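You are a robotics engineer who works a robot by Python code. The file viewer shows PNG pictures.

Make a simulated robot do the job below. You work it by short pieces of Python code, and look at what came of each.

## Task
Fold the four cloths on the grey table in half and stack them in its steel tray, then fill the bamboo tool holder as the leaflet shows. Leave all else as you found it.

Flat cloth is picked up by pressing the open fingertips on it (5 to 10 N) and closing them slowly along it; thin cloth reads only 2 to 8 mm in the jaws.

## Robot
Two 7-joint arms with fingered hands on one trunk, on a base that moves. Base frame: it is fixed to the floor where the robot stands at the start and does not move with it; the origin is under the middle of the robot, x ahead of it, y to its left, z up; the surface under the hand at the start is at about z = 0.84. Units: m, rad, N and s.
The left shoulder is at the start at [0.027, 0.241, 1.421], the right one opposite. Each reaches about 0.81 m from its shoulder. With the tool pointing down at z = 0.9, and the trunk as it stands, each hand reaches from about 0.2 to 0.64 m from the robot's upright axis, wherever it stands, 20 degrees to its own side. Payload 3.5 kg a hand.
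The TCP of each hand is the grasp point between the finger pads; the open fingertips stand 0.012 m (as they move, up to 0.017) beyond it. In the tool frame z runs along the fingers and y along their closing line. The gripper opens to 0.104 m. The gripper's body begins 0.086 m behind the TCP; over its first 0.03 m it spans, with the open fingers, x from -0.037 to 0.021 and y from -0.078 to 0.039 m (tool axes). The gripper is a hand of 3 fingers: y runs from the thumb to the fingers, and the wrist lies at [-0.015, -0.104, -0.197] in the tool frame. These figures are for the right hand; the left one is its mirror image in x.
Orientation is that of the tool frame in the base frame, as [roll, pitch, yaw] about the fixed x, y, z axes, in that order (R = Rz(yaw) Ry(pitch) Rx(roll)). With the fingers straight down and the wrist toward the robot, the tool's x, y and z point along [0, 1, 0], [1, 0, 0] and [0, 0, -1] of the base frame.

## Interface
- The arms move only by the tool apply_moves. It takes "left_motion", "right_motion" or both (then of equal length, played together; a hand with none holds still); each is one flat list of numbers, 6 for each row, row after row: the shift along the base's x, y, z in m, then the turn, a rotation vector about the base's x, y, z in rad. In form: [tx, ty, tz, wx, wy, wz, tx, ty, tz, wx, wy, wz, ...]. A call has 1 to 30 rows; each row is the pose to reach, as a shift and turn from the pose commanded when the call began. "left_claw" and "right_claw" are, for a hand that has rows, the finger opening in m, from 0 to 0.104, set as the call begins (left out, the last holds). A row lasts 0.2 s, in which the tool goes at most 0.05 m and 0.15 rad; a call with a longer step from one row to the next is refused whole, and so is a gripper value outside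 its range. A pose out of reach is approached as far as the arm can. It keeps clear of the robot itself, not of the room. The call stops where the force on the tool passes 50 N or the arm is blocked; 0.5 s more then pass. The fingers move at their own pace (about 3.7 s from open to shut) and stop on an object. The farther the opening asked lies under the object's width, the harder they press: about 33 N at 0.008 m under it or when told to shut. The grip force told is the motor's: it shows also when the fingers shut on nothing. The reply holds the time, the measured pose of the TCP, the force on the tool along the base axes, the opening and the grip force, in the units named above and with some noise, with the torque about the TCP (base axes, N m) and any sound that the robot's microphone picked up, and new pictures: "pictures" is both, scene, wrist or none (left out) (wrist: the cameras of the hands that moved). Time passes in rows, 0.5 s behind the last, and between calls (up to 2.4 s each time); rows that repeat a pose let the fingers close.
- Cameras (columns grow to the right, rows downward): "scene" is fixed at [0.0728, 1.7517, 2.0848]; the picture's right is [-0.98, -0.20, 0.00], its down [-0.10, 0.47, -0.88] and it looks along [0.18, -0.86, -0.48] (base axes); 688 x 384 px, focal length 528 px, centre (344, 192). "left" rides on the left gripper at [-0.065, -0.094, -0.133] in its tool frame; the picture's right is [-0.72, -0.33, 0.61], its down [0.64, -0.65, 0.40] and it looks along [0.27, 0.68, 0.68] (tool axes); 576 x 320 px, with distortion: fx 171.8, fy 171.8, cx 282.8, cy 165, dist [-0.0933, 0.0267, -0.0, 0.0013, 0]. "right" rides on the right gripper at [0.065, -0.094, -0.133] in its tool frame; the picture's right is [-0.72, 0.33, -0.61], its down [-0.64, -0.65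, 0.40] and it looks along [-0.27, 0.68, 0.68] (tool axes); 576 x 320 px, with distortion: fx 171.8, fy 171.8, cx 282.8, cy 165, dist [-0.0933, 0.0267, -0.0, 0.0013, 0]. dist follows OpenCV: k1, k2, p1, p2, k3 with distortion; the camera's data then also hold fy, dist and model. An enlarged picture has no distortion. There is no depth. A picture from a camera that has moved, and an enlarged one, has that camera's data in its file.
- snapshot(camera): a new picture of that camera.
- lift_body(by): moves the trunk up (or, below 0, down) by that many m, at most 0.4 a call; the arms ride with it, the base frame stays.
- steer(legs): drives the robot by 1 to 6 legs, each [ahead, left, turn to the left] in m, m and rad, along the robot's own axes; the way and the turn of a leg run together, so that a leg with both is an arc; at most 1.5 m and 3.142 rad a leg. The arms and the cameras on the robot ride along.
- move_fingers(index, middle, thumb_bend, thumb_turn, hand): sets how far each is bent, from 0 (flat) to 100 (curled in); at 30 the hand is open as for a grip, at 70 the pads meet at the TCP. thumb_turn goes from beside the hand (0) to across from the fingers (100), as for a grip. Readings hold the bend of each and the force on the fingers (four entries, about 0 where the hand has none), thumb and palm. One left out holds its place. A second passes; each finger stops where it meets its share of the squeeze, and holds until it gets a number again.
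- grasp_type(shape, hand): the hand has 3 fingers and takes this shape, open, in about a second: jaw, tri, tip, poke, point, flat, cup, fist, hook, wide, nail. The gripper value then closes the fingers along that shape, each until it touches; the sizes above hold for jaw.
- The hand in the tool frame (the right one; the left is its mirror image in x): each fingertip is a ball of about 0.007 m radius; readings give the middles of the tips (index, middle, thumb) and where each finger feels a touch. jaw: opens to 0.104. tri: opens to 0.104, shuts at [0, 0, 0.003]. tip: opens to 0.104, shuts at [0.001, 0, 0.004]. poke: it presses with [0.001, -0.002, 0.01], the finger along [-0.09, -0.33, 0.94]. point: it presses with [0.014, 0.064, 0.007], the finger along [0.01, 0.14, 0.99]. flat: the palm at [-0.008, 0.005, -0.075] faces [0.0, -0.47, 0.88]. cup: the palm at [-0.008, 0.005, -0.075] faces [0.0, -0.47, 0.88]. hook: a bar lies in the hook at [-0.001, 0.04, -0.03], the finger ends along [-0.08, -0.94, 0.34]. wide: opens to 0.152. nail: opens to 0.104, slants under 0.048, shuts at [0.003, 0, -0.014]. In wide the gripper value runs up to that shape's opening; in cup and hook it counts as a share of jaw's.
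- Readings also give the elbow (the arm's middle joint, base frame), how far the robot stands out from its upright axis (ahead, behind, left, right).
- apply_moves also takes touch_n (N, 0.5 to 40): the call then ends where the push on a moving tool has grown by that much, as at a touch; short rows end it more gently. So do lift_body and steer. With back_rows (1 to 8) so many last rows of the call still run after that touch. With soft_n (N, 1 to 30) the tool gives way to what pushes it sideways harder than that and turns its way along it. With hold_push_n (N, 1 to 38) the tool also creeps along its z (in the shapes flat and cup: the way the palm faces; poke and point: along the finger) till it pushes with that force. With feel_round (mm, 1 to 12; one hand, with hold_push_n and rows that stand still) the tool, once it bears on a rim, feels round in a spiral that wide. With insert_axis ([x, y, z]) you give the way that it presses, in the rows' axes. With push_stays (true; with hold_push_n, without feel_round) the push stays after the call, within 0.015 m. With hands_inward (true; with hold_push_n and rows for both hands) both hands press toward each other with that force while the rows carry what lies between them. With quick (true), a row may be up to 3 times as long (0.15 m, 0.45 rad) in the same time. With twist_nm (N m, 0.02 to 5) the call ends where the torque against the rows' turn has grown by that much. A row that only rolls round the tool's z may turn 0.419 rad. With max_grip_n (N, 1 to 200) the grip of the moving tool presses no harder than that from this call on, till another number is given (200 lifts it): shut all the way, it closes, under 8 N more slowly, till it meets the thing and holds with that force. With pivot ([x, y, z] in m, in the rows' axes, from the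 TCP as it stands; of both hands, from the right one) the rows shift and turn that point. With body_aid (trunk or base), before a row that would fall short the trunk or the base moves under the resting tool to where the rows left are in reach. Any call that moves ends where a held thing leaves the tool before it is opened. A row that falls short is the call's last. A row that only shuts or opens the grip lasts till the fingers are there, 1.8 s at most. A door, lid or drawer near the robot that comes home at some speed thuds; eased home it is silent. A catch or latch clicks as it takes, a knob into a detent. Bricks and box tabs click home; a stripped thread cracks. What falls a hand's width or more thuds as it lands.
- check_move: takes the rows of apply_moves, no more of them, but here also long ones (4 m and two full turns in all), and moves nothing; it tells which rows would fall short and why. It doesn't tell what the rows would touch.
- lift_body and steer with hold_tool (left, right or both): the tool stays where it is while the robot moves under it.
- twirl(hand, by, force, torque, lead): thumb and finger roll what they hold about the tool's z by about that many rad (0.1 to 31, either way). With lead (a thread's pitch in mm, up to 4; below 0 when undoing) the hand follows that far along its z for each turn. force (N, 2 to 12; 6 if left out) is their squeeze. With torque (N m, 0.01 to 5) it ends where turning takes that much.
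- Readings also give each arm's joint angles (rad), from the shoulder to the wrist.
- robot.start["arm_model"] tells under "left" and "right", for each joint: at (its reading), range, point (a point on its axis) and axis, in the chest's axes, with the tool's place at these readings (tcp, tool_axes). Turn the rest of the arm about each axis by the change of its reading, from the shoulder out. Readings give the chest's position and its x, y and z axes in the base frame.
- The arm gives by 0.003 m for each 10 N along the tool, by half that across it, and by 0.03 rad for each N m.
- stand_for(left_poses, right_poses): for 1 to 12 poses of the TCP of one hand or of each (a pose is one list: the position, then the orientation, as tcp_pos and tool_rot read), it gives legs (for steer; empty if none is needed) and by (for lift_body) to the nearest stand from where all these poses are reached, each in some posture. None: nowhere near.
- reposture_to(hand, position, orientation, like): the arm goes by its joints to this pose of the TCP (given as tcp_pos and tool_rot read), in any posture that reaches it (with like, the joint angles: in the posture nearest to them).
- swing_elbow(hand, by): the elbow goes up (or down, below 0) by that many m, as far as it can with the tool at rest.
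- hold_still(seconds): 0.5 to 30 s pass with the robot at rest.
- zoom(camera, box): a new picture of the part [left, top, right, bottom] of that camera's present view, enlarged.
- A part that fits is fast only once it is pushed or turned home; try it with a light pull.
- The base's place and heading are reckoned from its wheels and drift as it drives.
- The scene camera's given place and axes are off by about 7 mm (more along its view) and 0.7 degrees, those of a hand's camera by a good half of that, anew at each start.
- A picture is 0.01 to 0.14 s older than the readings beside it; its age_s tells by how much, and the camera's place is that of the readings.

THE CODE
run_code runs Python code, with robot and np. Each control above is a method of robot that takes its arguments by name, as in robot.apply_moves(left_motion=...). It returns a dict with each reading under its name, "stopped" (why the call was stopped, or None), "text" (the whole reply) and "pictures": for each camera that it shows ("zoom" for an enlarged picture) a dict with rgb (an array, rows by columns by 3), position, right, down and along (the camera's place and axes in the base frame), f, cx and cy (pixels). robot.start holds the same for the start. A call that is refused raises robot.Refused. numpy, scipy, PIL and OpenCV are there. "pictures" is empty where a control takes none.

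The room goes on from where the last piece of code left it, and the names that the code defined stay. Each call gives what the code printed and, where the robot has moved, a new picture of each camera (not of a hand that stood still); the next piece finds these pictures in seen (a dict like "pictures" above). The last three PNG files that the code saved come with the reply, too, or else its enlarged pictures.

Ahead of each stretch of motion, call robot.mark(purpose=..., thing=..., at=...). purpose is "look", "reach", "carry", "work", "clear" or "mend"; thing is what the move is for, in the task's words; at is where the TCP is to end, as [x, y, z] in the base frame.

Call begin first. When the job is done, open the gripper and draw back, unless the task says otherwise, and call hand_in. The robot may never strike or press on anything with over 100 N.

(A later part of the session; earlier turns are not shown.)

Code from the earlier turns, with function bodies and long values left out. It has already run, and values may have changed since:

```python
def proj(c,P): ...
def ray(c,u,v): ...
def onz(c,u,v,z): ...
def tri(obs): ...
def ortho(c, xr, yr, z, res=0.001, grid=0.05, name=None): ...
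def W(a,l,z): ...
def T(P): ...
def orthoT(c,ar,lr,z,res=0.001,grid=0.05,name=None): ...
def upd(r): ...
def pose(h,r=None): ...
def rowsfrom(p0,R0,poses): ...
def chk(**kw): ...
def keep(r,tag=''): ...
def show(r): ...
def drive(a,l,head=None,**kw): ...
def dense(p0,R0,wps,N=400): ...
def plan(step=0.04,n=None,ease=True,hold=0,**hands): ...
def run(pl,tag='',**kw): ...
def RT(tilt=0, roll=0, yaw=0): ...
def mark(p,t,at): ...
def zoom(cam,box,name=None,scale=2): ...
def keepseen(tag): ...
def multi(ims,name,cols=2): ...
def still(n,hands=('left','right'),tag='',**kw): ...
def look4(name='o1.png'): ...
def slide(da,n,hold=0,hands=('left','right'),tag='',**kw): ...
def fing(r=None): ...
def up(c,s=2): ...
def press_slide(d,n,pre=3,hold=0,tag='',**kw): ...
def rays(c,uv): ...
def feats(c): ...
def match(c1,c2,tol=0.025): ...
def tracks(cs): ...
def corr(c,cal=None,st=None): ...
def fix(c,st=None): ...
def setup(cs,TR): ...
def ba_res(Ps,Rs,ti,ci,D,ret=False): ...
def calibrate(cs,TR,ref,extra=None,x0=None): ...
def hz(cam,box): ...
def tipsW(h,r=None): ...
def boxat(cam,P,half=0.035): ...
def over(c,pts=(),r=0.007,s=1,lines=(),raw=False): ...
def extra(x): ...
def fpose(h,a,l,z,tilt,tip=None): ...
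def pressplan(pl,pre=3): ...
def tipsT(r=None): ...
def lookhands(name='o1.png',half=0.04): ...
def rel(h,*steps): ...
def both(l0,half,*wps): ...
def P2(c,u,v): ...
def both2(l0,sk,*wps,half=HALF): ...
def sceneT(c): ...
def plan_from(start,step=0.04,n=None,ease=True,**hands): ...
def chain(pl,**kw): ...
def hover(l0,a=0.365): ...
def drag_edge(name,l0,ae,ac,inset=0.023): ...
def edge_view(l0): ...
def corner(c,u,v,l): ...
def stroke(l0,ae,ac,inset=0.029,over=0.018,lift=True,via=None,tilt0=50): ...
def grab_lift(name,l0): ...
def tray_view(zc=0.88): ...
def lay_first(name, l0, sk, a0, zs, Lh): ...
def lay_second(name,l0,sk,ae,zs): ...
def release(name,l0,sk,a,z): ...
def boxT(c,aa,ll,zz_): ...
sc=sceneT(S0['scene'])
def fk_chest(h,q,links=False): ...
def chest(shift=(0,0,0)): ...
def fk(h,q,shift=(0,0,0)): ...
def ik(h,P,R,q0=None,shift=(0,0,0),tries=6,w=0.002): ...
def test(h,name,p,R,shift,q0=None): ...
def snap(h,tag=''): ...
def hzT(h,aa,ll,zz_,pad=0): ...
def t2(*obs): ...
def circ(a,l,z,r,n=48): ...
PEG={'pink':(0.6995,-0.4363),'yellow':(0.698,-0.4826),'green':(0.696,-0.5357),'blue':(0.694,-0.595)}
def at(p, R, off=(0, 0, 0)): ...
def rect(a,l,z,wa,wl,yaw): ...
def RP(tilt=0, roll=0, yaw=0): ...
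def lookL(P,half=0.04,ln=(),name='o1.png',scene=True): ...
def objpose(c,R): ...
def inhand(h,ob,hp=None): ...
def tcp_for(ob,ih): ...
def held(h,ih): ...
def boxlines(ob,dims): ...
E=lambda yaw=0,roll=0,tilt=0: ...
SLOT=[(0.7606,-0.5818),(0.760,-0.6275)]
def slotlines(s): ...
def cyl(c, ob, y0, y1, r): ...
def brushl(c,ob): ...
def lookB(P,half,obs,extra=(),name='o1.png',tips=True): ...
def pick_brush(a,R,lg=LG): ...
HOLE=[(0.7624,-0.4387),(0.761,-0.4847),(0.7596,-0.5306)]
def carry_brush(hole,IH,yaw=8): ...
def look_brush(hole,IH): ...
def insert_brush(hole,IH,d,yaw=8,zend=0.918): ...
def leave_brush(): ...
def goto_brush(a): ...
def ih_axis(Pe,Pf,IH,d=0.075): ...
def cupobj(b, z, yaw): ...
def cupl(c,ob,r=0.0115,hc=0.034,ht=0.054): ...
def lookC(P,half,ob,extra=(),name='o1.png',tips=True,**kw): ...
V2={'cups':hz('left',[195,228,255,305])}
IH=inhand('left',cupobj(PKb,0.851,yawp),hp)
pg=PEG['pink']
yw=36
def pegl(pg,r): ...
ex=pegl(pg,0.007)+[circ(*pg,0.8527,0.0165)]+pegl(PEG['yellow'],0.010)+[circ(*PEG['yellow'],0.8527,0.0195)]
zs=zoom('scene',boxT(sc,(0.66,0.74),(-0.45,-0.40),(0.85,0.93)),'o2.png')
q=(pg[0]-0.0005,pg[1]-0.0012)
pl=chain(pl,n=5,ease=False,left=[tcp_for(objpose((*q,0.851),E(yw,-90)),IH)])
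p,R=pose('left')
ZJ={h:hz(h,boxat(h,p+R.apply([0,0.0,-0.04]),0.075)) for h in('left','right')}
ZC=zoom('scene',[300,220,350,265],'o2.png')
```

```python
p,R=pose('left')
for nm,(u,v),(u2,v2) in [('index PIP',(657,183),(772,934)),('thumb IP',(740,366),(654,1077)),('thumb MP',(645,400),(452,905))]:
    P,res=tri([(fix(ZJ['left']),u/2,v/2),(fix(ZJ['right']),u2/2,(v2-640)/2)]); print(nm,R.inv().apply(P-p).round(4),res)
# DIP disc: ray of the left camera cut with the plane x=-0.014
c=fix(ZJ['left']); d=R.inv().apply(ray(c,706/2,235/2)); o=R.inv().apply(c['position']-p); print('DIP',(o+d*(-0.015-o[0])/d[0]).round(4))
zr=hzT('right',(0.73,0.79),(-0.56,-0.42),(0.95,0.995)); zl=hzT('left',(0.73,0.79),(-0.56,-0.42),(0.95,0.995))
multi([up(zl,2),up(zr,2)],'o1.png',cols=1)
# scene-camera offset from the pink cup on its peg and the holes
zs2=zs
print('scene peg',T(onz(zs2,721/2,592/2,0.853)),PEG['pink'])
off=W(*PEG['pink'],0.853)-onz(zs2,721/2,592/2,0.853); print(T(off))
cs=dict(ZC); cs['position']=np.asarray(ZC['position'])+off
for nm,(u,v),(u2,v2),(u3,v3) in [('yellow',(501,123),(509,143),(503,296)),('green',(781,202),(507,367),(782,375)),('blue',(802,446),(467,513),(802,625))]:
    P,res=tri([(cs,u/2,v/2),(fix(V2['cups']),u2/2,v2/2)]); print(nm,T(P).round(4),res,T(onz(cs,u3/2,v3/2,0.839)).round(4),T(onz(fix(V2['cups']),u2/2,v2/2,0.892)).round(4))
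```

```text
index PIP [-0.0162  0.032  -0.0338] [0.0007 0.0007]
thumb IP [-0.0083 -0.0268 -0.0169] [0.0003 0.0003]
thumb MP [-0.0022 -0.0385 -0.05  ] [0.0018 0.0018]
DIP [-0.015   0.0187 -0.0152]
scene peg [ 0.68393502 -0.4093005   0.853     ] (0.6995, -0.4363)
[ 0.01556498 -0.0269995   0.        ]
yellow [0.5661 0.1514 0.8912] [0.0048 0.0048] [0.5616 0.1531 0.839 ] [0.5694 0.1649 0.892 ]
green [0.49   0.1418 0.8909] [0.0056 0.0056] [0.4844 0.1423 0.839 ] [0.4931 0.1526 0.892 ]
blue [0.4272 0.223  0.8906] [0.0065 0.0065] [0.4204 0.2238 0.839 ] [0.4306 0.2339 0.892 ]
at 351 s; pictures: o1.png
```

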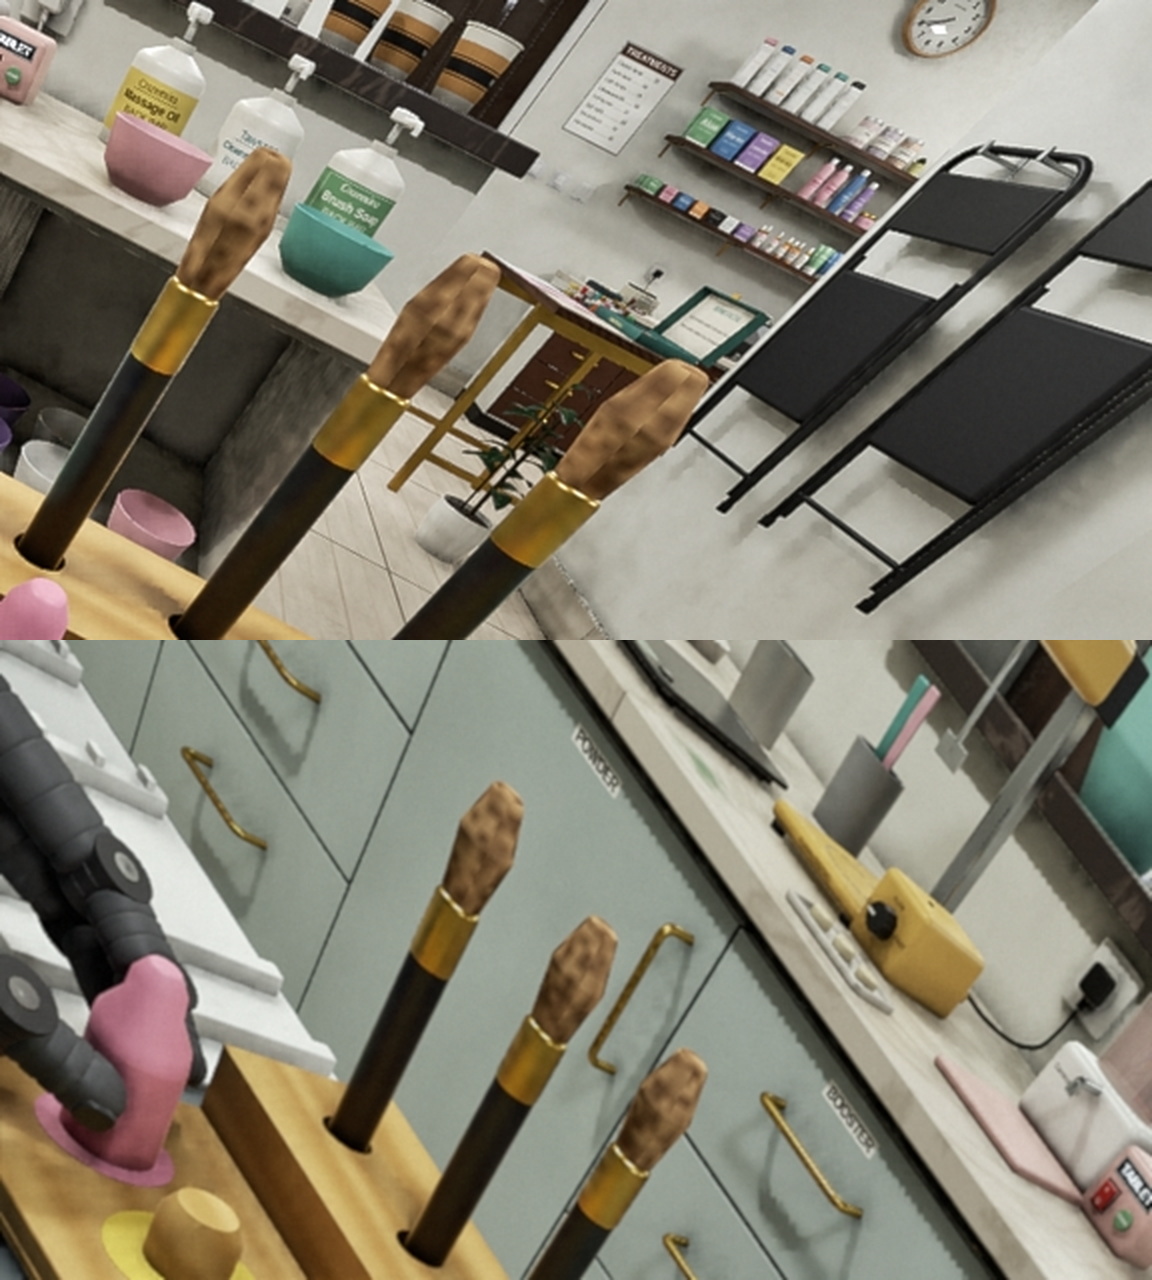

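```python
BT=[]
for (u,v),(u2,v2) in [((272,157),(503,790)),((482,262),(597,924)),((688,368),(686,1057))]:
    P,res=tri([(fix(zl),u/2,v/2),(fix(zr),u2/2,(v2-640)/2)]); BT.append(T(P)); print(T(P).round(4),res)
def seg(A,B,r0,r1,n=12): return [(np.array(A)*(1-t)+np.array(B)*t,r0*(1-t)+r1*t) for t in np.linspace(0,1,n)]
def hand_balls(w):
    d=(w-0.018)/2; o=[]
    for x,xx,ex in((-0.006,-0.0075,0),(0.011,0.013,0.005)):
        tip=(x,0.016+d,0.0037); dip=(x,0.025+d*0.9+ex*0.4,-0.012); pip=(xx,0.032+d*0.72+ex,-0.035-ex); mcp=(xx,0.014,-0.082)
        o+=seg(tip,dip,0.007,0.009)+seg(dip,pip,0.009,0.0105)+seg(pip,mcp,0.0105,0.011)
    tip=(0,-0.017-d,0.003); ip=(0,-0.027-d*0.9,-0.017); mp=(0,-0.0385-d*0.5,-0.05); cm=(0,-0.035,-0.105)
    o+=seg(tip,ip,0.008,0.0105)+seg(ip,mp,0.0105,0.012)+seg(mp,cm,0.014,0.018)
    o+=seg((0.005,0.012,-0.095),(0.012,-0.06,-0.15),0.028,0.035)
    return o
CR={'pink':0.0115,'yellow':0.0145,'green':0.0175,'blue':0.0205}
def obst(cups):
    o=[]
    for h,t in zip(HOLE,BT): o+=[(b,'brush') for b in seg((*h,0.876),t,0.006,0.007,25)]
    for s_ in SLOT:
        for z in (0.875,0.89,0.908): o+=[(b,'stone') for b in seg((s_[0]-0.019,s_[1],z),(s_[0]+0.019,s_[1],z),0.004,0.004,6)]
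    for l in np.arange(-0.415,-0.556,-0.004): o.append(((np.array([0.7371+(l+0.4117)*0.031+0.002,l,0.874]),0.002),'block'))
    for k,pg in PEG.items():
        if k in cups: o+=[(b,k) for b in seg((*pg,0.86),(*pg,0.882),CR[k],CR[k],6)+seg((*pg,0.89),(*pg,0.90),CR[k]*0.6,CR[k]*0.5,4)]
    return o
def clearance(name,cups,R,hg,w):
    p,_=at((*PEG[name],0.853+hg),R,(0.0025,0,0.0035)); hb=hand_balls(w)
    H=np.array([T(p+R.apply(b[0])) for b in hb]); hr=np.array([b[1] for b in hb]); out={}
    for (c,r),k in obst(cups): out[k]=min(out.get(k,9),(np.linalg.norm(H-c,axis=1)-hr-r).min())
    return {k:round(v*1000,1) for k,v in out.items()}
for name,cups in(('yellow',['pink']),('green',['pink','yellow']),('blue',['pink','yellow','green'])):
    for yaw,roll,tilt in[(0,0,0),(0,0,10),(-30,0,0),(-30,10,0),(-30,10,8),(-45,0,0),(-45,10,0),(-45,15,0),(-45,10,6),(-55,10,0),(-55,15,0)]:
        print(name,yaw,roll,tilt,clearance(name,cups,RT(tilt,roll,yaw),0.024,2*CR[name]+0.008))
```

```text
[ 0.7609 -0.4382  0.9824] [0.0006 0.0006]
[ 0.7601 -0.485   0.9827] [0.0004 0.0004]
[ 0.758  -0.5301  0.9826] [0.0001 0.0001]
yellow 0 0 0 {'brush': np.float64(5.8), 'stone': np.float64(75.1), 'block': np.float64(3.4), 'pink': np.float64(26.3)}
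yellow 0 0 10 {'brush': np.float64(12.9), 'stone': np.float64(76.5), 'block': np.float64(6.3), 'pink': np.float64(26.1)}
yellow -30 0 0 {'brush': np.float64(5.2), 'stone': np.float64(58.6), 'block': np.float64(2.8), 'pink': np.float64(23.7)}
yellow -30 10 0 {'brush': np.float64(12.1), 'stone': np.float64(53.6), 'block': np.float64(3.8), 'pink': np.float64(24.1)}
yellow -30 10 8 {'brush': np.float64(15.9), 'stone': np.float64(57.8), 'block': np.float64(6.2), 'pink': np.float64(23.5)}
yellow -45 0 0 {'brush': np.float64(15.4), 'stone': np.float64(54.6), 'block': np.float64(4.9), 'pink': np.float64(16.0)}
yellow -45 10 0 {'brush': np.float64(16.8), 'stone': np.float64(51.9), 'block': np.float64(6.0), 'pink': np.float64(17.2)}
yellow -45 15 0 {'brush': np.float64(17.8), 'stone': np.float64(50.8), 'block': np.float64(6.5), 'pink': np.float64(17.2)}
yellow -45 10 6 {'brush': np.float64(21.5), 'stone': np.float64(56.0), 'block': np.float64(7.5), 'pink': np.float64(16.7)}
yellow -55 10 0 {'brush': np.float64(19.2), 'stone': np.float64(53.3), 'block': np.float64(8.3), 'pink': np.float64(12.1)}
yellow -55 15 0 {'brush': np.float64(21.5), 'stone': np.float64(52.5), 'block': np.float64(8.7), 'pink': np.float64(12.6)}
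green 0 0 0 {'brush': np.float64(0.8), 'stone': np.float64(22.6), 'block': np.float64(1.4), 'pink': np.float64(75.8), 'yellow': np.float64(30.4)}
green 0 0 10 {'brush': np.float64(8.6), 'stone': np.float64(25.0), 'block': np.float64(4.5), 'pink': np.float64(75.7), 'yellow': np.float64(30.2)}
green -30 0 0 {'brush': np.float64(9.3), 'stone': np.float64(9.4), 'block': np.float64(0.9), 'pink': np.float64(70.0), 'yellow': np.float64(26.8)}
green -30 10 0 {'brush': np.float64(16.9), 'stone': np.float64(7.7), 'block': np.float64(1.9), 'pink': np.float64(72.3), 'yellow': np.float64(27.3)}
green -30 10 8 {'brush': np.float64(19.4), 'stone': np.float64(14.0), 'block': np.float64(4.5), 'pink': np.float64(71.2), 'yellow': np.float64(26.5)}
green -45 0 0 {'brush': np.float64(18.4), 'stone': np.float64(9.8), 'block': np.float64(3.3), 'pink': np.float64(60.3), 'yellow': np.float64(18.1)}
green -45 10 0 {'brush': np.float64(27.7), 'stone': np.float64(8.1), 'block': np.float64(4.3), 'pink': np.float64(63.3), 'yellow': np.float64(19.5)}
green -45 15 0 {'brush': np.float64(28.9), 'stone': np.float64(7.8), 'block': np.float64(4.8), 'pink': np.float64(64.3), 'yellow': np.float64(19.5)}
green -45 10 6 {'brush': np.float64(28.5), 'stone': np.float64(12.8), 'block': np.float64(6.0), 'pink': np.float64(61.5), 'yellow': np.float64(18.9)}
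green -55 10 0 {'brush': np.float64(33.7), 'stone': np.float64(8.1), 'block': np.float64(7.0), 'pink': np.float64(57.1), 'yellow': np.float64(13.8)}
green -55 15 0 {'brush': np.float64(33.8), 'stone': np.float64(9.4), 'block': np.float64(7.3), 'pink': np.float64(58.4), 'yellow': np.float64(14.4)}
blue 0 0 0 {'brush': np.float64(39.7), 'stone': np.float64(-9.3), 'block': np.float64(23.4), 'pink': np.float64(133.8), 'yellow': np.float64(86.0), 'green': np.float64(34.2)}
blue 0 0 10 {'brush': np.float64(42.6), 'stone': np.float64(-3.4), 'block': np.float64(25.0), 'pink': np.float64(133.7), 'yellow': np.float64(85.9), 'green': np.float64(34.0)}
blue -30 0 0 {'brush': np.float64(51.3), 'stone': np.float64(1.5), 'block': np.float64(40.3), 'pink': np.float64(125.4), 'yellow': np.float64(78.7), 'green': np.float64(29.0)}
blue -30 10 0 {'brush': np.float64(67.4), 'stone': np.float64(0.7), 'block': np.float64(40.5), 'pink': np.float64(128.6), 'yellow': np.float64(81.2), 'green': np.float64(29.6)}
blue -30 10 8 {'brush': np.float64(68.1), 'stone': np.float64(5.6), 'block': np.float64(41.7), 'pink': np.float64(126.8), 'yellow': np.float64(80.0), 'green': np.float64(28.8)}
blue -45 0 0 {'brush': np.float64(50.5), 'stone': np.float64(-3.0), 'block': np.float64(48.7), 'pink': np.float64(115.3), 'yellow': np.float64(68.3), 'green': np.float64(19.6)}
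blue -45 10 0 {'brush': np.float64(70.0), 'stone': np.float64(-1.0), 'block': np.float64(48.8), 'pink': np.float64(118.3), 'yellow': np.float64(71.4), 'green': np.float64(21.0)}
blue -45 15 0 {'brush': np.float64(76.1), 'stone': np.float64(0.7), 'block': np.float64(49.0), 'pink': np.float64(119.7), 'yellow': np.float64(72.5), 'green': np.float64(21.1)}
blue -45 10 6 {'brush': np.float64(70.6), 'stone': np.float64(3.1), 'block': np.float64(49.6), 'pink': np.float64(116.3), 'yellow': np.float64(69.4), 'green': np.float64(20.3)}
blue -55 10 0 {'brush': np.float64(68.4), 'stone': np.float64(4.2), 'block': np.float64(53.2), 'pink': np.float64(111.8), 'yellow': np.float64(64.7), 'green': np.float64(14.9)}
blue -55 15 0 {'brush': np.float64(78.3), 'stone': np.float64(6.7), 'block': np.float64(53.2), 'pink': np.float64(113.1), 'yellow': np.float64(66.0), 'green': np.float64(15.4)}
at 351 s; pictures: none, as the robot has not moved
```

```python
for yaw,roll,tilt in[(-62,15,4),(-68,15,4),(-72,15,5),(-68,20,0)]:
    print(yaw,roll,tilt,clearance('blue',['pink','yellow','green'],RT(tilt,roll,yaw),0.024,0.049))
p,R=pose('left'); q=p+R.apply([0,0,-0.035])+W(0,0,0.004)
mark('clear','pink cup',q)
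r=run({'left':[(p,R),(p,R),(p+R.apply([0,0,-0.008]),R),(p+R.apply([0,0,-0.02])+W(0,0,0.002),R),(q,R)]},left_claw=0.036)
CUP={'yellow':(0.568,0.153),'green':(0.492,0.144),'blue':(0.429,0.225)}
OK_=(0.0025,0,0.0035); Ry=RT(3,10,5)
mark('reach','yellow cup',at((*CUP['yellow'],0.863),Ry,OK_)[0])
pl=plan(step=0.042,left=[(W(0.63,-0.33,0.95),RT(0,-42,28)),(W(0.555,-0.12,0.985),RT(3,-5,12)),(W(0.56,0.09,0.965),RT(3,8,6)),at((*CUP['yellow'],0.925),Ry,OK_)])
print(len(pl['left'])); rr=chk(**pl)
r=run(pl,left_claw=0.047,pictures='wrist'); tipsT()
def upcup(c,z=0.839): return objpose((c[0],c[1],z),E(0,-90))
V2['y']=hz('left',boxat('left',W(*CUP['yellow'],0.865),0.04))
V2['gb']=hzT('left',(0.40,0.52),(0.12,0.25),(0.84,0.895))
multi([over(V2['y'],lines=cupl(V2['y'],upcup(CUP['yellow']),0.0145,0.031,0.053),s=2),up(V2['gb'],2)],'o1.png',cols=1)
zr=hzT('right',(0.67,0.79),(-0.62,-0.42),(0.85,0.95)); up(zr,2).save('o2.png')
```

```text
-62 15 4 {'brush': np.float64(75.4), 'stone': np.float64(12.8), 'block': np.float64(48.9), 'pink': np.float64(107.1), 'yellow': np.float64(59.7), 'green': np.float64(10.1)}
-68 15 4 {'brush': np.float64(72.6), 'stone': np.float64(16.3), 'block': np.float64(45.7), 'pink': np.float64(103.7), 'yellow': np.float64(56.0), 'green': np.float64(6.3)}
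-72 15 5 {'brush': np.float64(70.0), 'stone': np.float64(18.9), 'block': np.float64(43.3), 'pink': np.float64(101.2), 'yellow': np.float64(53.4), 'green': np.float64(3.4)}
-68 20 0 {'brush': np.float64(73.5), 'stone': np.float64(16.4), 'block': np.float64(46.3), 'pink': np.float64(106.4), 'yellow': np.float64(58.9), 'green': np.float64(8.2)}
t=353.4 stopped=None base=[-0.0943, -0.5108, -0.402]
 left T=[ 0.6777 -0.4081  0.8924] rot=[-62.7 -20.4  32.1] F=[ 6.5  1.3 -3.3] w=0.0363 g=0.0
 right T=[ 0.6199 -0.7594  0.9706] rot=[ 2.3 -9.9 24.7] F=[ 0.1 -0.5 -0.2] w=0.0392 g=0.1
18
every row is in reach
left fingertips at the last pose, as now bent (base frame): [[0.604, -0.092, 0.925], [0.609, -0.077, 0.929], [0.557, -0.071, 0.924]]
t=357.6 stopped=None base=[-0.0943, -0.5109, -0.402]
 left T=[0.5678 0.1499 0.9282] rot=[10.2 -2.5  4.6] F=[-0.  -1.   0.4] w=0.0462 g=0.1
 right T=[ 0.6199 -0.7594  0.9707] rot=[ 2.3 -9.9 24.7] F=[-0.1  0.7 -0.1] w=0.0392 g=0.0
left [[0.5982, 0.1468, 0.9245], [0.5979, 0.1631, 0.9284], [0.5372, 0.1484, 0.9237]]
right [[0.6416, -0.7422, 0.9713], [0.6495, -0.7574, 0.9722], [0.5952, -0.7709, 0.9625]]
at 358 s; pictures: scene, left, o1.png, o2.png
```

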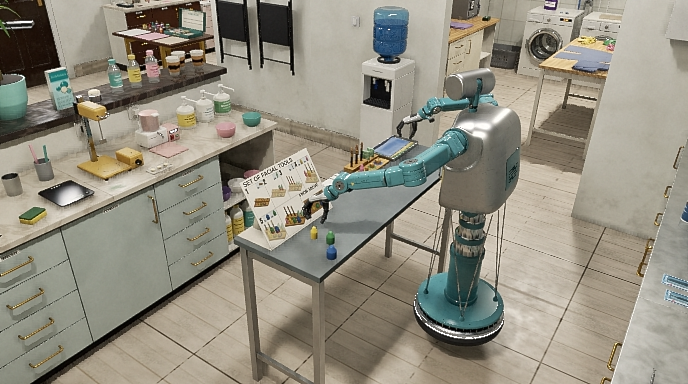

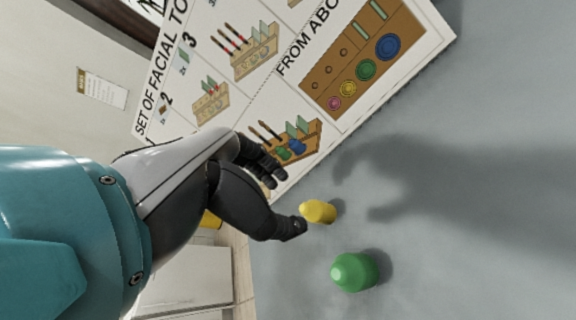

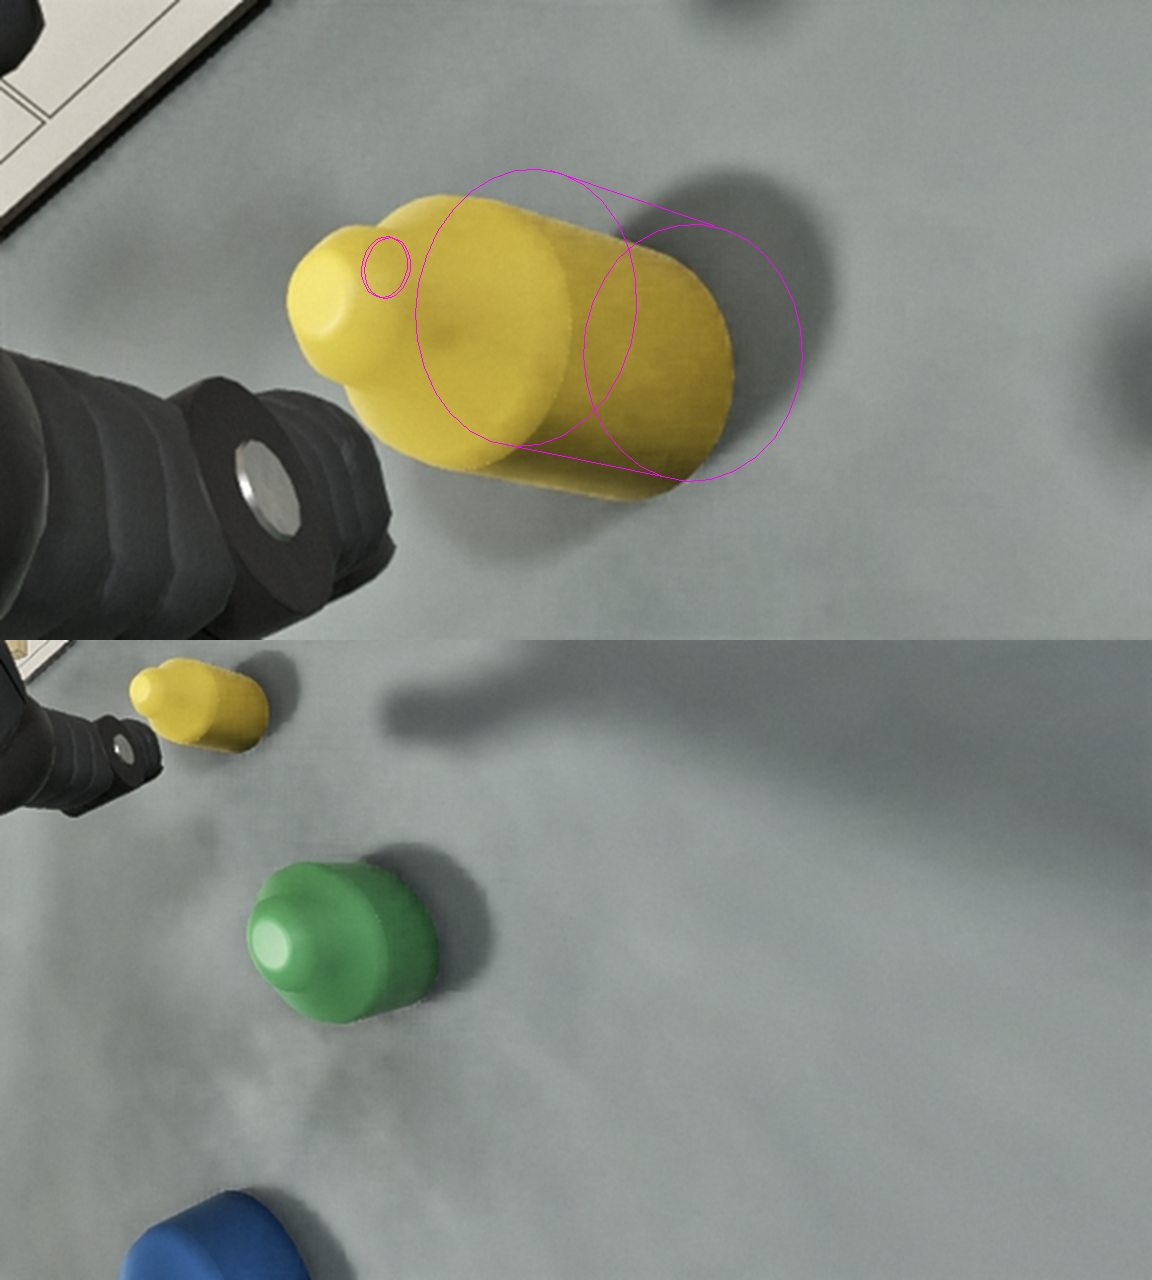

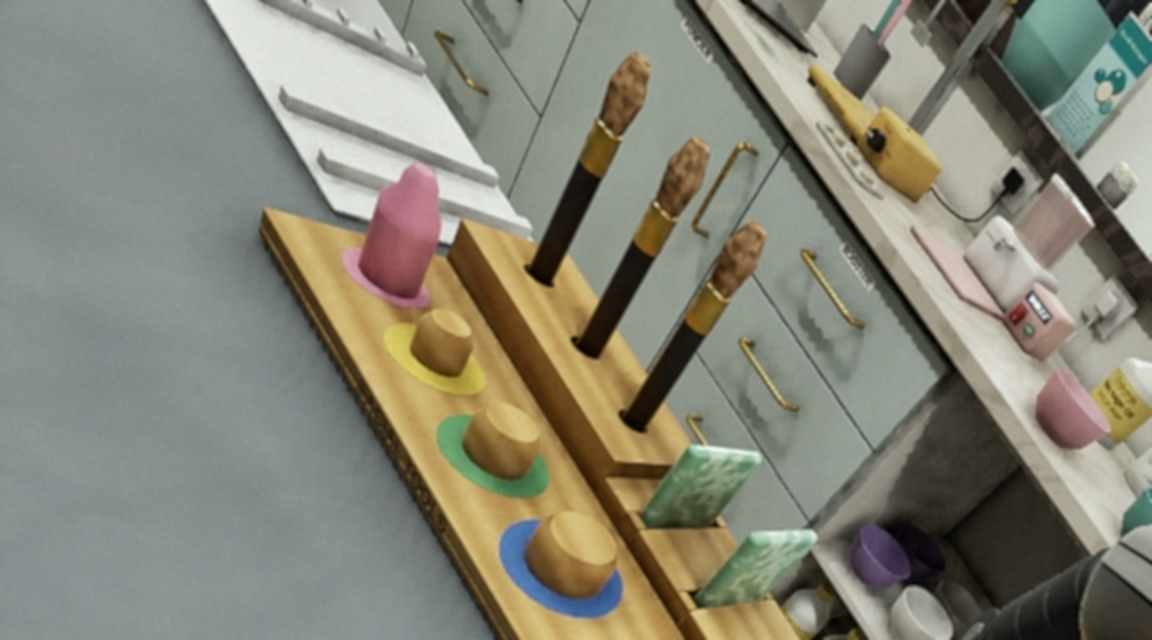

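```python
for nm,c,(u,v),(u2,v2) in [('yellow',V2['y'],(321,298),(509,143)),('green',V2['gb'],(271,944-640),(507,367))]:
    P,res=tri([(fix(c),u/2,v/2),(fix(V2['cups']),u2/2,v2/2)]); print(nm,T(P).round(4),res,T(onz(fix(c),u/2,v/2,0.892)).round(4)); CUP[nm]=tuple(T(P)[:2])
multi([over(V2['y'],lines=cupl(V2['y'],upcup(CUP['yellow']),0.0145,0.031,0.053),s=2),over(V2['gb'],lines=cupl(V2['gb'],upcup(CUP['green']),0.0175,0.031,0.053),s=2)],'o1.png',cols=1)
ZL=hz('left',[130,0,460,185]); up(ZL,2).save('o2.png')
```

```text
yellow [0.5695 0.1612 0.8926] [0. 0.] [0.5699 0.1616 0.892 ]
green [0.4932 0.1518 0.8921] [0. 0.] [0.4933 0.1519 0.892 ]
at 358 s; pictures: o1.png, o2.png
```

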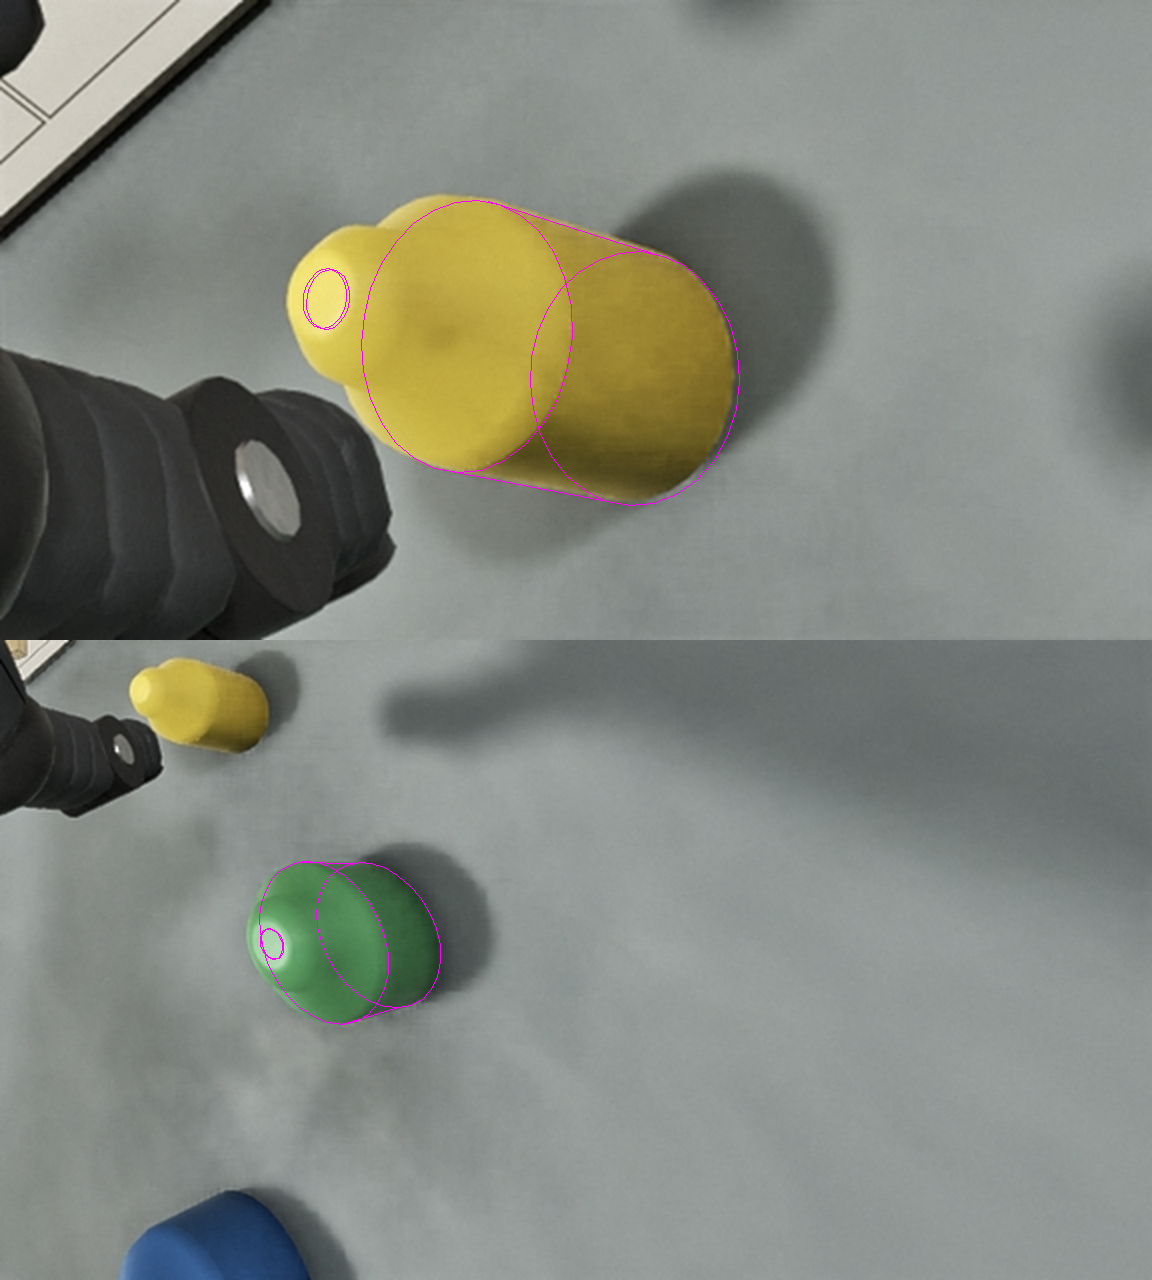

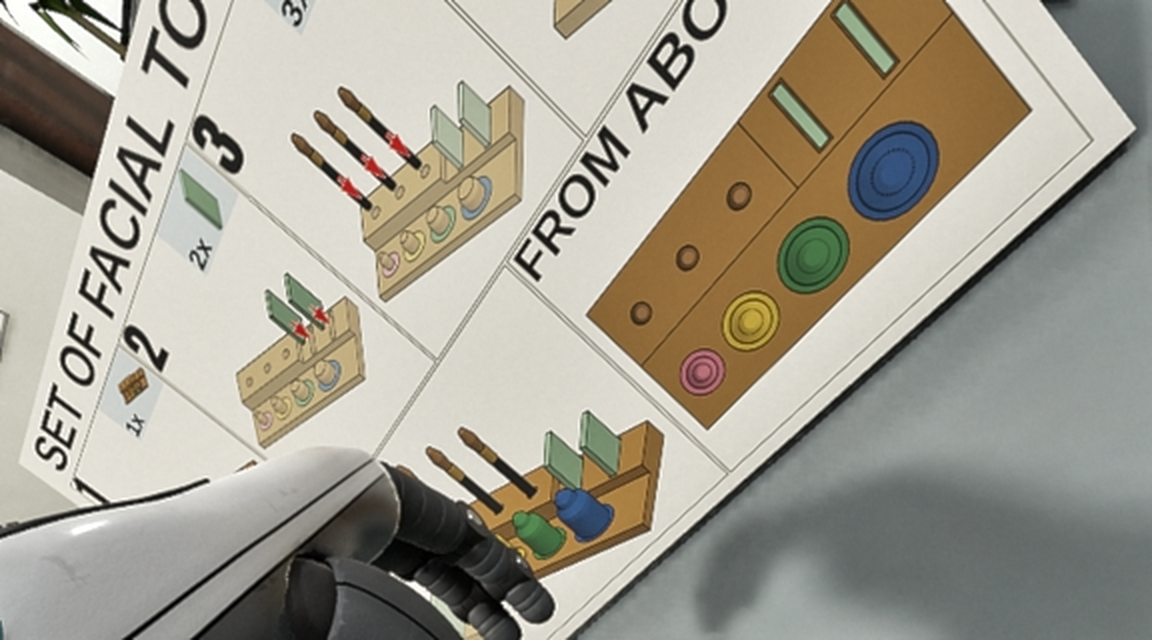

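```python
def pick_cup(name,R,hg=0.024):
    c=CUP[name]; g=at((*c,0.839+hg),R,OK_)
    pl=plan(n=2,ease=False,left=[(g[0]+W(0,0,0.048),R)])
    pl=chain(pl,n=4,ease=False,left=[g])
    r=run(pl); tipsT()
    r=still(3,hands=('left',),left_claw=0.0,max_grip_n=8); tipsT(); fing()
    hp=pose('left'); ih=inhand('left',upcup(c),hp)
    ok=2*CR[name]-0.010<r['left_width']<2*CR[name]+0.003 and r['stopped'] is None
    if ok:
        mark('carry',name+' cup',W(*PEG[name],0.88))
        r=run({'left':rel('left',(0,0,0.006),(0,0,0.02),(0,-0.003,0.04))},pictures='wrist'); fing()
    z=hz('left',boxat('left',pose('left')[0],0.045))
    over(z,tipsW('left'),lines=cupl(z,held('left',ih),CR[name],0.031,0.053),s=2).save('o1.png')
    return ih,ok
IH,ok=pick_cup('yellow',Ry); print(ok)
```

```text
t=359.2 stopped=None base=[-0.0943, -0.5108, -0.402]
 left T=[0.5696 0.1581 0.8664] rot=[10.2 -2.5  4.6] F=[-0.1 -0.6  0.8] w=0.0462 g=0.1
 right T=[ 0.62   -0.7592  0.9707] rot=[ 2.3 -9.9 24.7] F=[0.1 1.  0. ] w=0.0392 g=0.1
left [[0.6, 0.155, 0.8627], [0.5997, 0.1713, 0.8666], [0.539, 0.1566, 0.8619]]
right [[0.6417, -0.7421, 0.9713], [0.6496, -0.7573, 0.9722], [0.5952, -0.7707, 0.9625]]
t=361.4 stopped=None base=[-0.0943, -0.5108, -0.402]
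 left T=[0.5697 0.1581 0.8665] rot=[10.2 -2.5  4.6] F=[-0.2 -0.6  1.3] w=0.0207 g=6.0
 right T=[ 0.6199 -0.7593  0.9707] rot=[ 2.3 -9.9 24.7] F=[ 0.1  1.1 -0.1] w=0.0392 g=0.1
left [[0.5871, 0.1539, 0.8618], [0.5872, 0.1704, 0.8653], [0.5499, 0.1568, 0.8618]]
right [[0.6416, -0.7421, 0.9713], [0.6495, -0.7573, 0.9722], [0.5951, -0.7708, 0.9625]]
{'left_moment': [0.11, 0.02, 0.04], 'left_finger forces': [3.3, 1.6, 0.1, 0.0, 5.0, 0.0], 'left_fingertips': [[-0.0064, 0.0168, 0.0045], [0.0104, 0.0183, 0.004], [-0.0004, -0.0201, 0.0037]], 'left_touch': [[-0.0039, 0.0115, 0.0039], [0.008, 0.0128, 0.0026], [0.0005, -0.0141, 0.0042]], 'left_joint angles': [0.906, 1.52, -1.23, 1.26, 1.669, -0.412, -0.251], 'right_moment': [-0.1, 0.05, -0.08], 'right_finger forces': [0.1, 0.0, 0.0, 0.0, 0.0, 0.0], 'right_fingertips': [[0.0065, 0.0266, 0.0041], [-0.0106, 0.0275, 0.0034], [-0.0001, -0.0283, 0.0033]], 'right_joint angles': [1.276, 1.222, -1.258, 2.115, 0.976, -0.838, 0.6]}
t=362.4 stopped=None base=[-0.0943, -0.5109, -0.402]
 left T=[0.5694 0.1552 0.906 ] rot=[10.2 -2.5  4.6] F=[ 0.1 -0.8  0. ] w=0.0204 g=5.6
 right T=[ 0.62   -0.7593  0.9706] rot=[ 2.3 -9.9 24.7] F=[-0.1  0.7 -0.2] w=0.0392 g=0.0
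{'left_moment': [0.12, 0.0, 0.02], 'left_finger forces': [3.3, 1.5, 0.0, 0.0, 5.1, 0.0], 'left_fingertips': [[-0.0064, 0.0168, 0.0045], [0.0104, 0.0183, 0.004], [-0.0004, -0.0201, 0.0037]], 'left_touch': [[-0.0046, 0.012, 0.0034], [0.0081, 0.0131, 0.0027], [0.0006, -0.0136, 0.0038]], 'left_joint angles': [0.948, 1.585, -1.178, 1.339, 1.613, -0.506, -0.194], 'right_moment': [-0.06, 0.01, -0.05], 'right_finger forces': [0.0, 0.0, 0.0, 0.0, 0.0, 0.0], 'right_fingertips': [[0.0065, 0.0266, 0.0041], [-0.0106, 0.0275, 0.0034], [-0.0001, -0.0283, 0.0033]], 'right_joint angles': [1.276, 1.222, -1.258, 2.115, 0.976, -0.838, 0.6]}
True
at 362 s; pictures: scene, left, o1.png
```

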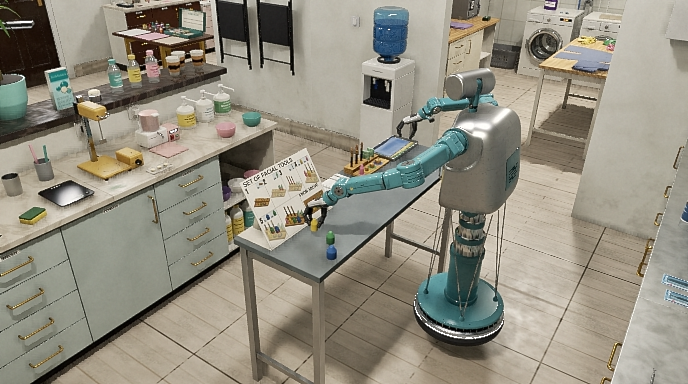

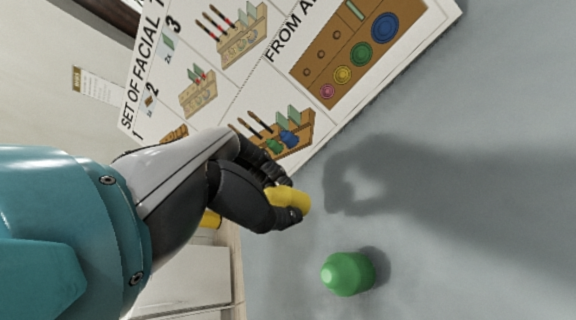

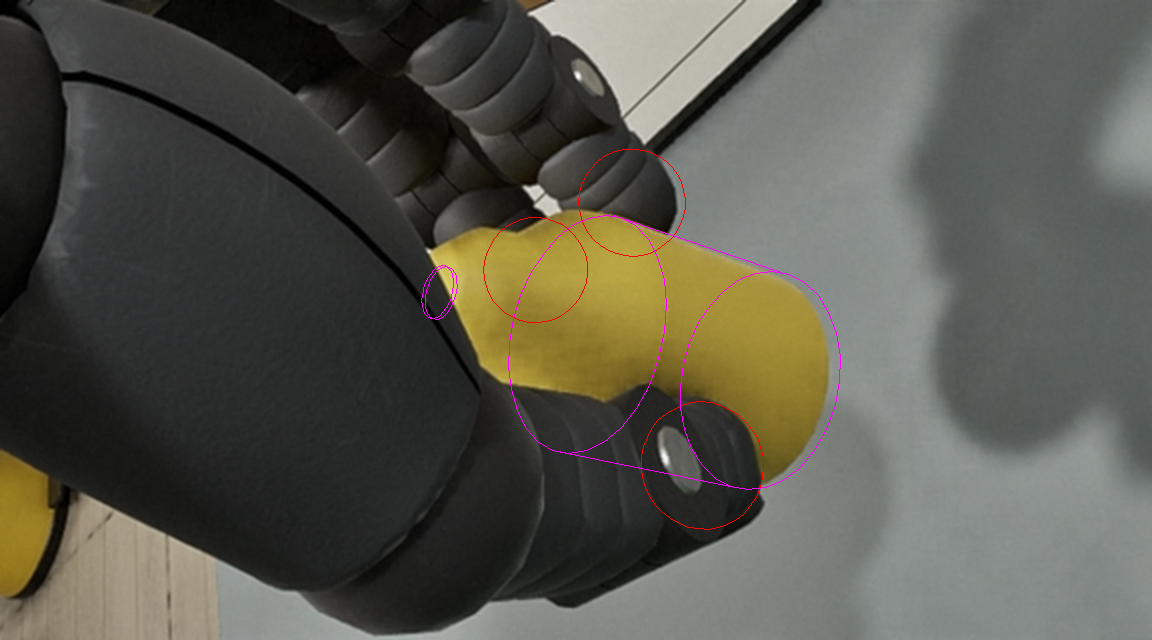

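```python
PR={'pink':0.007,'yellow':0.010,'green':0.013,'blue':0.016}
def U(a,l,z,yaw): return objpose((a,l,z),E(yaw,-90))
def look_cup(name,IH,zc=0.89):
    pg=PEG[name]; ex=pegl(pg,PR[name])+[circ(*pg,0.8527,PR[name]+0.0095)]
    return lookC(W(*pg,zc),0.048,held('left',IH),ex,tips=False,r=CR[name],hc=0.031,ht=0.053)
def carry_cup(name,IH,yw,first):
    pg=PEG[name]
    wp=[U(*first,yw*0.05),U(0.545,-0.18,0.945,yw*0.4),U(pg[0]-0.07,pg[1]+0.075,0.94,yw*0.85),U(pg[0]-0.008,pg[1]+0.004,0.915,yw),U(*pg,0.885,yw)]
    pl=plan(step=0.04,left=[tcp_for(o,IH) for o in wp]); print(len(pl['left'])); rr=chk(**pl)
    if 'every row is in reach' not in rr['text']: return None
    r=run(pl,pictures='wrist'); fing(); print(T(held('left',IH)[0]))
    return look_cup(name,IH)
Z=carry_cup('yellow',IH,-55,(0.56,0.10,0.92))
```

```text
21
every row is in reach
left fingertips at the last pose, as now bent (base frame): [[0.456, -0.733, 0.909], [0.472, -0.728, 0.912], [0.45, -0.695, 0.909]]
t=367.1 stopped=None base=[-0.0943, -0.5108, -0.402]
 left T=[ 0.6958 -0.4849  0.9128] rot=[  7.9  -7.  -50.2] F=[ 0.9 -0.3  0. ] w=0.0222 g=5.3
 right T=[ 0.62   -0.7593  0.9707] rot=[ 2.3 -9.9 24.7] F=[ 0.5  0.4 -1. ] w=0.0392 g=0.2
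{'left_moment': [0.09, 0.11, -0.04], 'left_finger forces': [4.2, 1.9, 0.0, 0.0, 5.5, 0.0], 'left_fingertips': [[-0.0064, 0.0168, 0.0045], [0.0104, 0.0183, 0.004], [-0.0004, -0.0201, 0.0037]], 'left_touch': [[-0.0047, 0.0123, 0.0045], [0.008, 0.0129, 0.0023], [0.001, -0.0136, 0.0032]], 'left_joint angles': [1.264, 0.396, -1.255, 1.534, 0.871, -1.025, 0.187], 'right_moment': [0.0, -0.03, -0.01], 'right_finger forces': [0.0, 0.0, 0.1, 0.1, 0.0, 0.0], 'right_fingertips': [[0.0065, 0.0266, 0.0041], [-0.0106, 0.0275, 0.0034], [-0.0001, -0.0283, 0.0033]], 'right_joint angles': [1.272, 1.22, -1.26, 2.114, 0.974, -0.836, 0.6]}
[ 0.69812061 -0.48301478  0.88528467]
at 367 s; pictures: scene, left, o1.png
```

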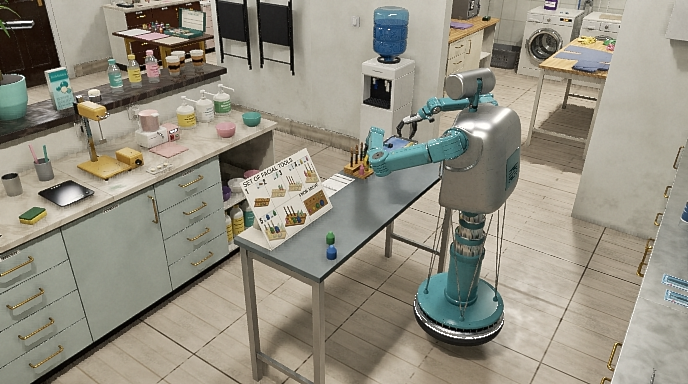

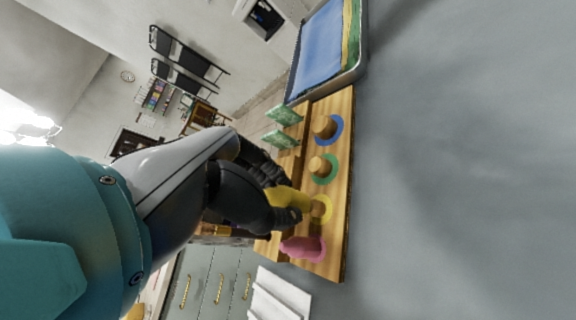

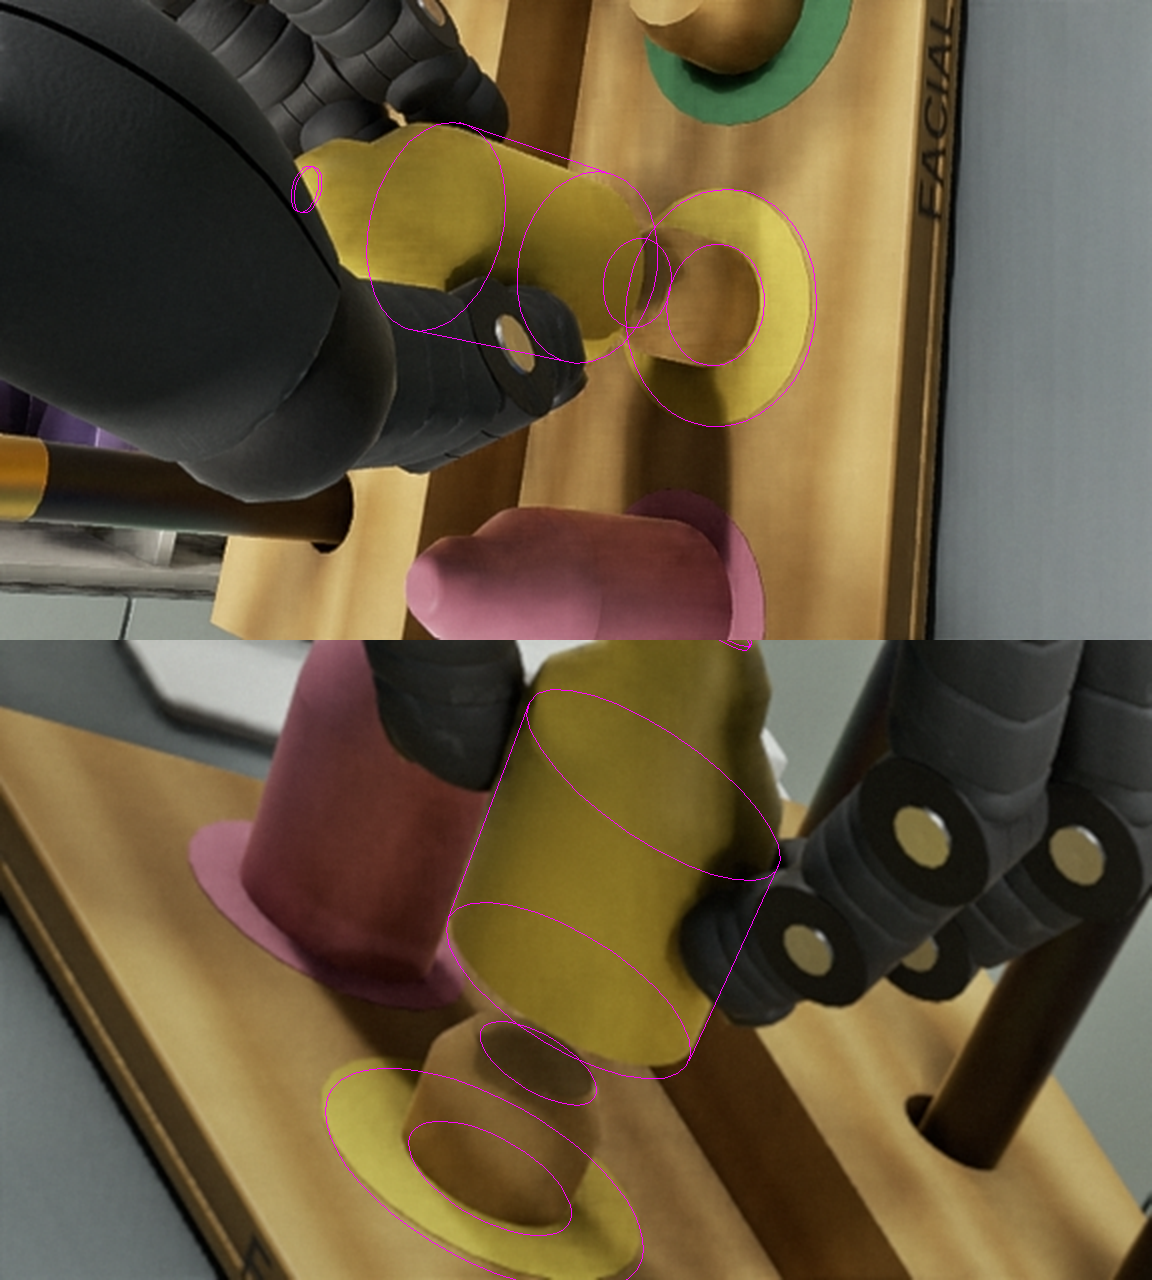

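```python
def seat_cup(name,IH,yw,d=(0,0),zend=0.850):
    q=np.array(PEG[name])+d
    pl=plan(n=1,ease=False,left=[tcp_for(U(*q,0.879,yw),IH)])
    pl=chain(pl,n=5,ease=False,left=[tcp_for(U(*q,zend,yw),IH)])
    r=run(pl,touch_n=3.5,pictures='wrist'); fing(); print(T(held('left',IH)[0]))
    return look_cup(name,IH,0.875)
Z=seat_cup('yellow',IH,-55,(0,0.0002))
```

```text
t=369.3 stopped=stopped in row 6 (left hand): the force on the tool changed by as much as was asked; the commanded pose now lies on the row's line, as far along as the tool got base=[-0.0943, -0.5108, -0.402]
 left T=[ 0.6957 -0.4843  0.8797] rot=[  8.3  -7.4 -50.2] F=[ 0.7 -0.2  1.5] w=0.0237 g=6.6
 right T=[ 0.6199 -0.7593  0.9706] rot=[ 2.3 -9.9 24.7] F=[-0.   0.5 -0.3] w=0.0392 g=0.2
{'left_moment': [0.1, 0.08, -0.03], 'left_finger forces': [4.5, 1.7, 0.1, 0.1, 6.1, 0.0], 'left_fingertips': [[-0.0069, 0.0157, 0.004], [0.011, 0.0177, 0.0033], [-0.0004, -0.0201, 0.0037]], 'left_touch': [[-0.0042, 0.0123, 0.0041], [0.008, 0.0129, 0.0028], [0.0014, -0.014, 0.0034]], 'left_joint angles': [1.225, 0.391, -1.3, 1.497, 0.824, -0.951, 0.199], 'right_moment': [-0.05, -0.02, -0.06], 'right_finger forces': [0.0, 0.0, 0.0, 0.0, 0.0, 0.1], 'right_fingertips': [[0.0065, 0.0266, 0.0041], [-0.0106, 0.0275, 0.0034], [-0.0001, -0.0283, 0.0033]], 'right_joint angles': [1.274, 1.22, -1.26, 2.114, 0.976, -0.838, 0.6]}
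[ 0.69833642 -0.48235736  0.85221302]
at 369 s; pictures: scene, left, o1.png
```

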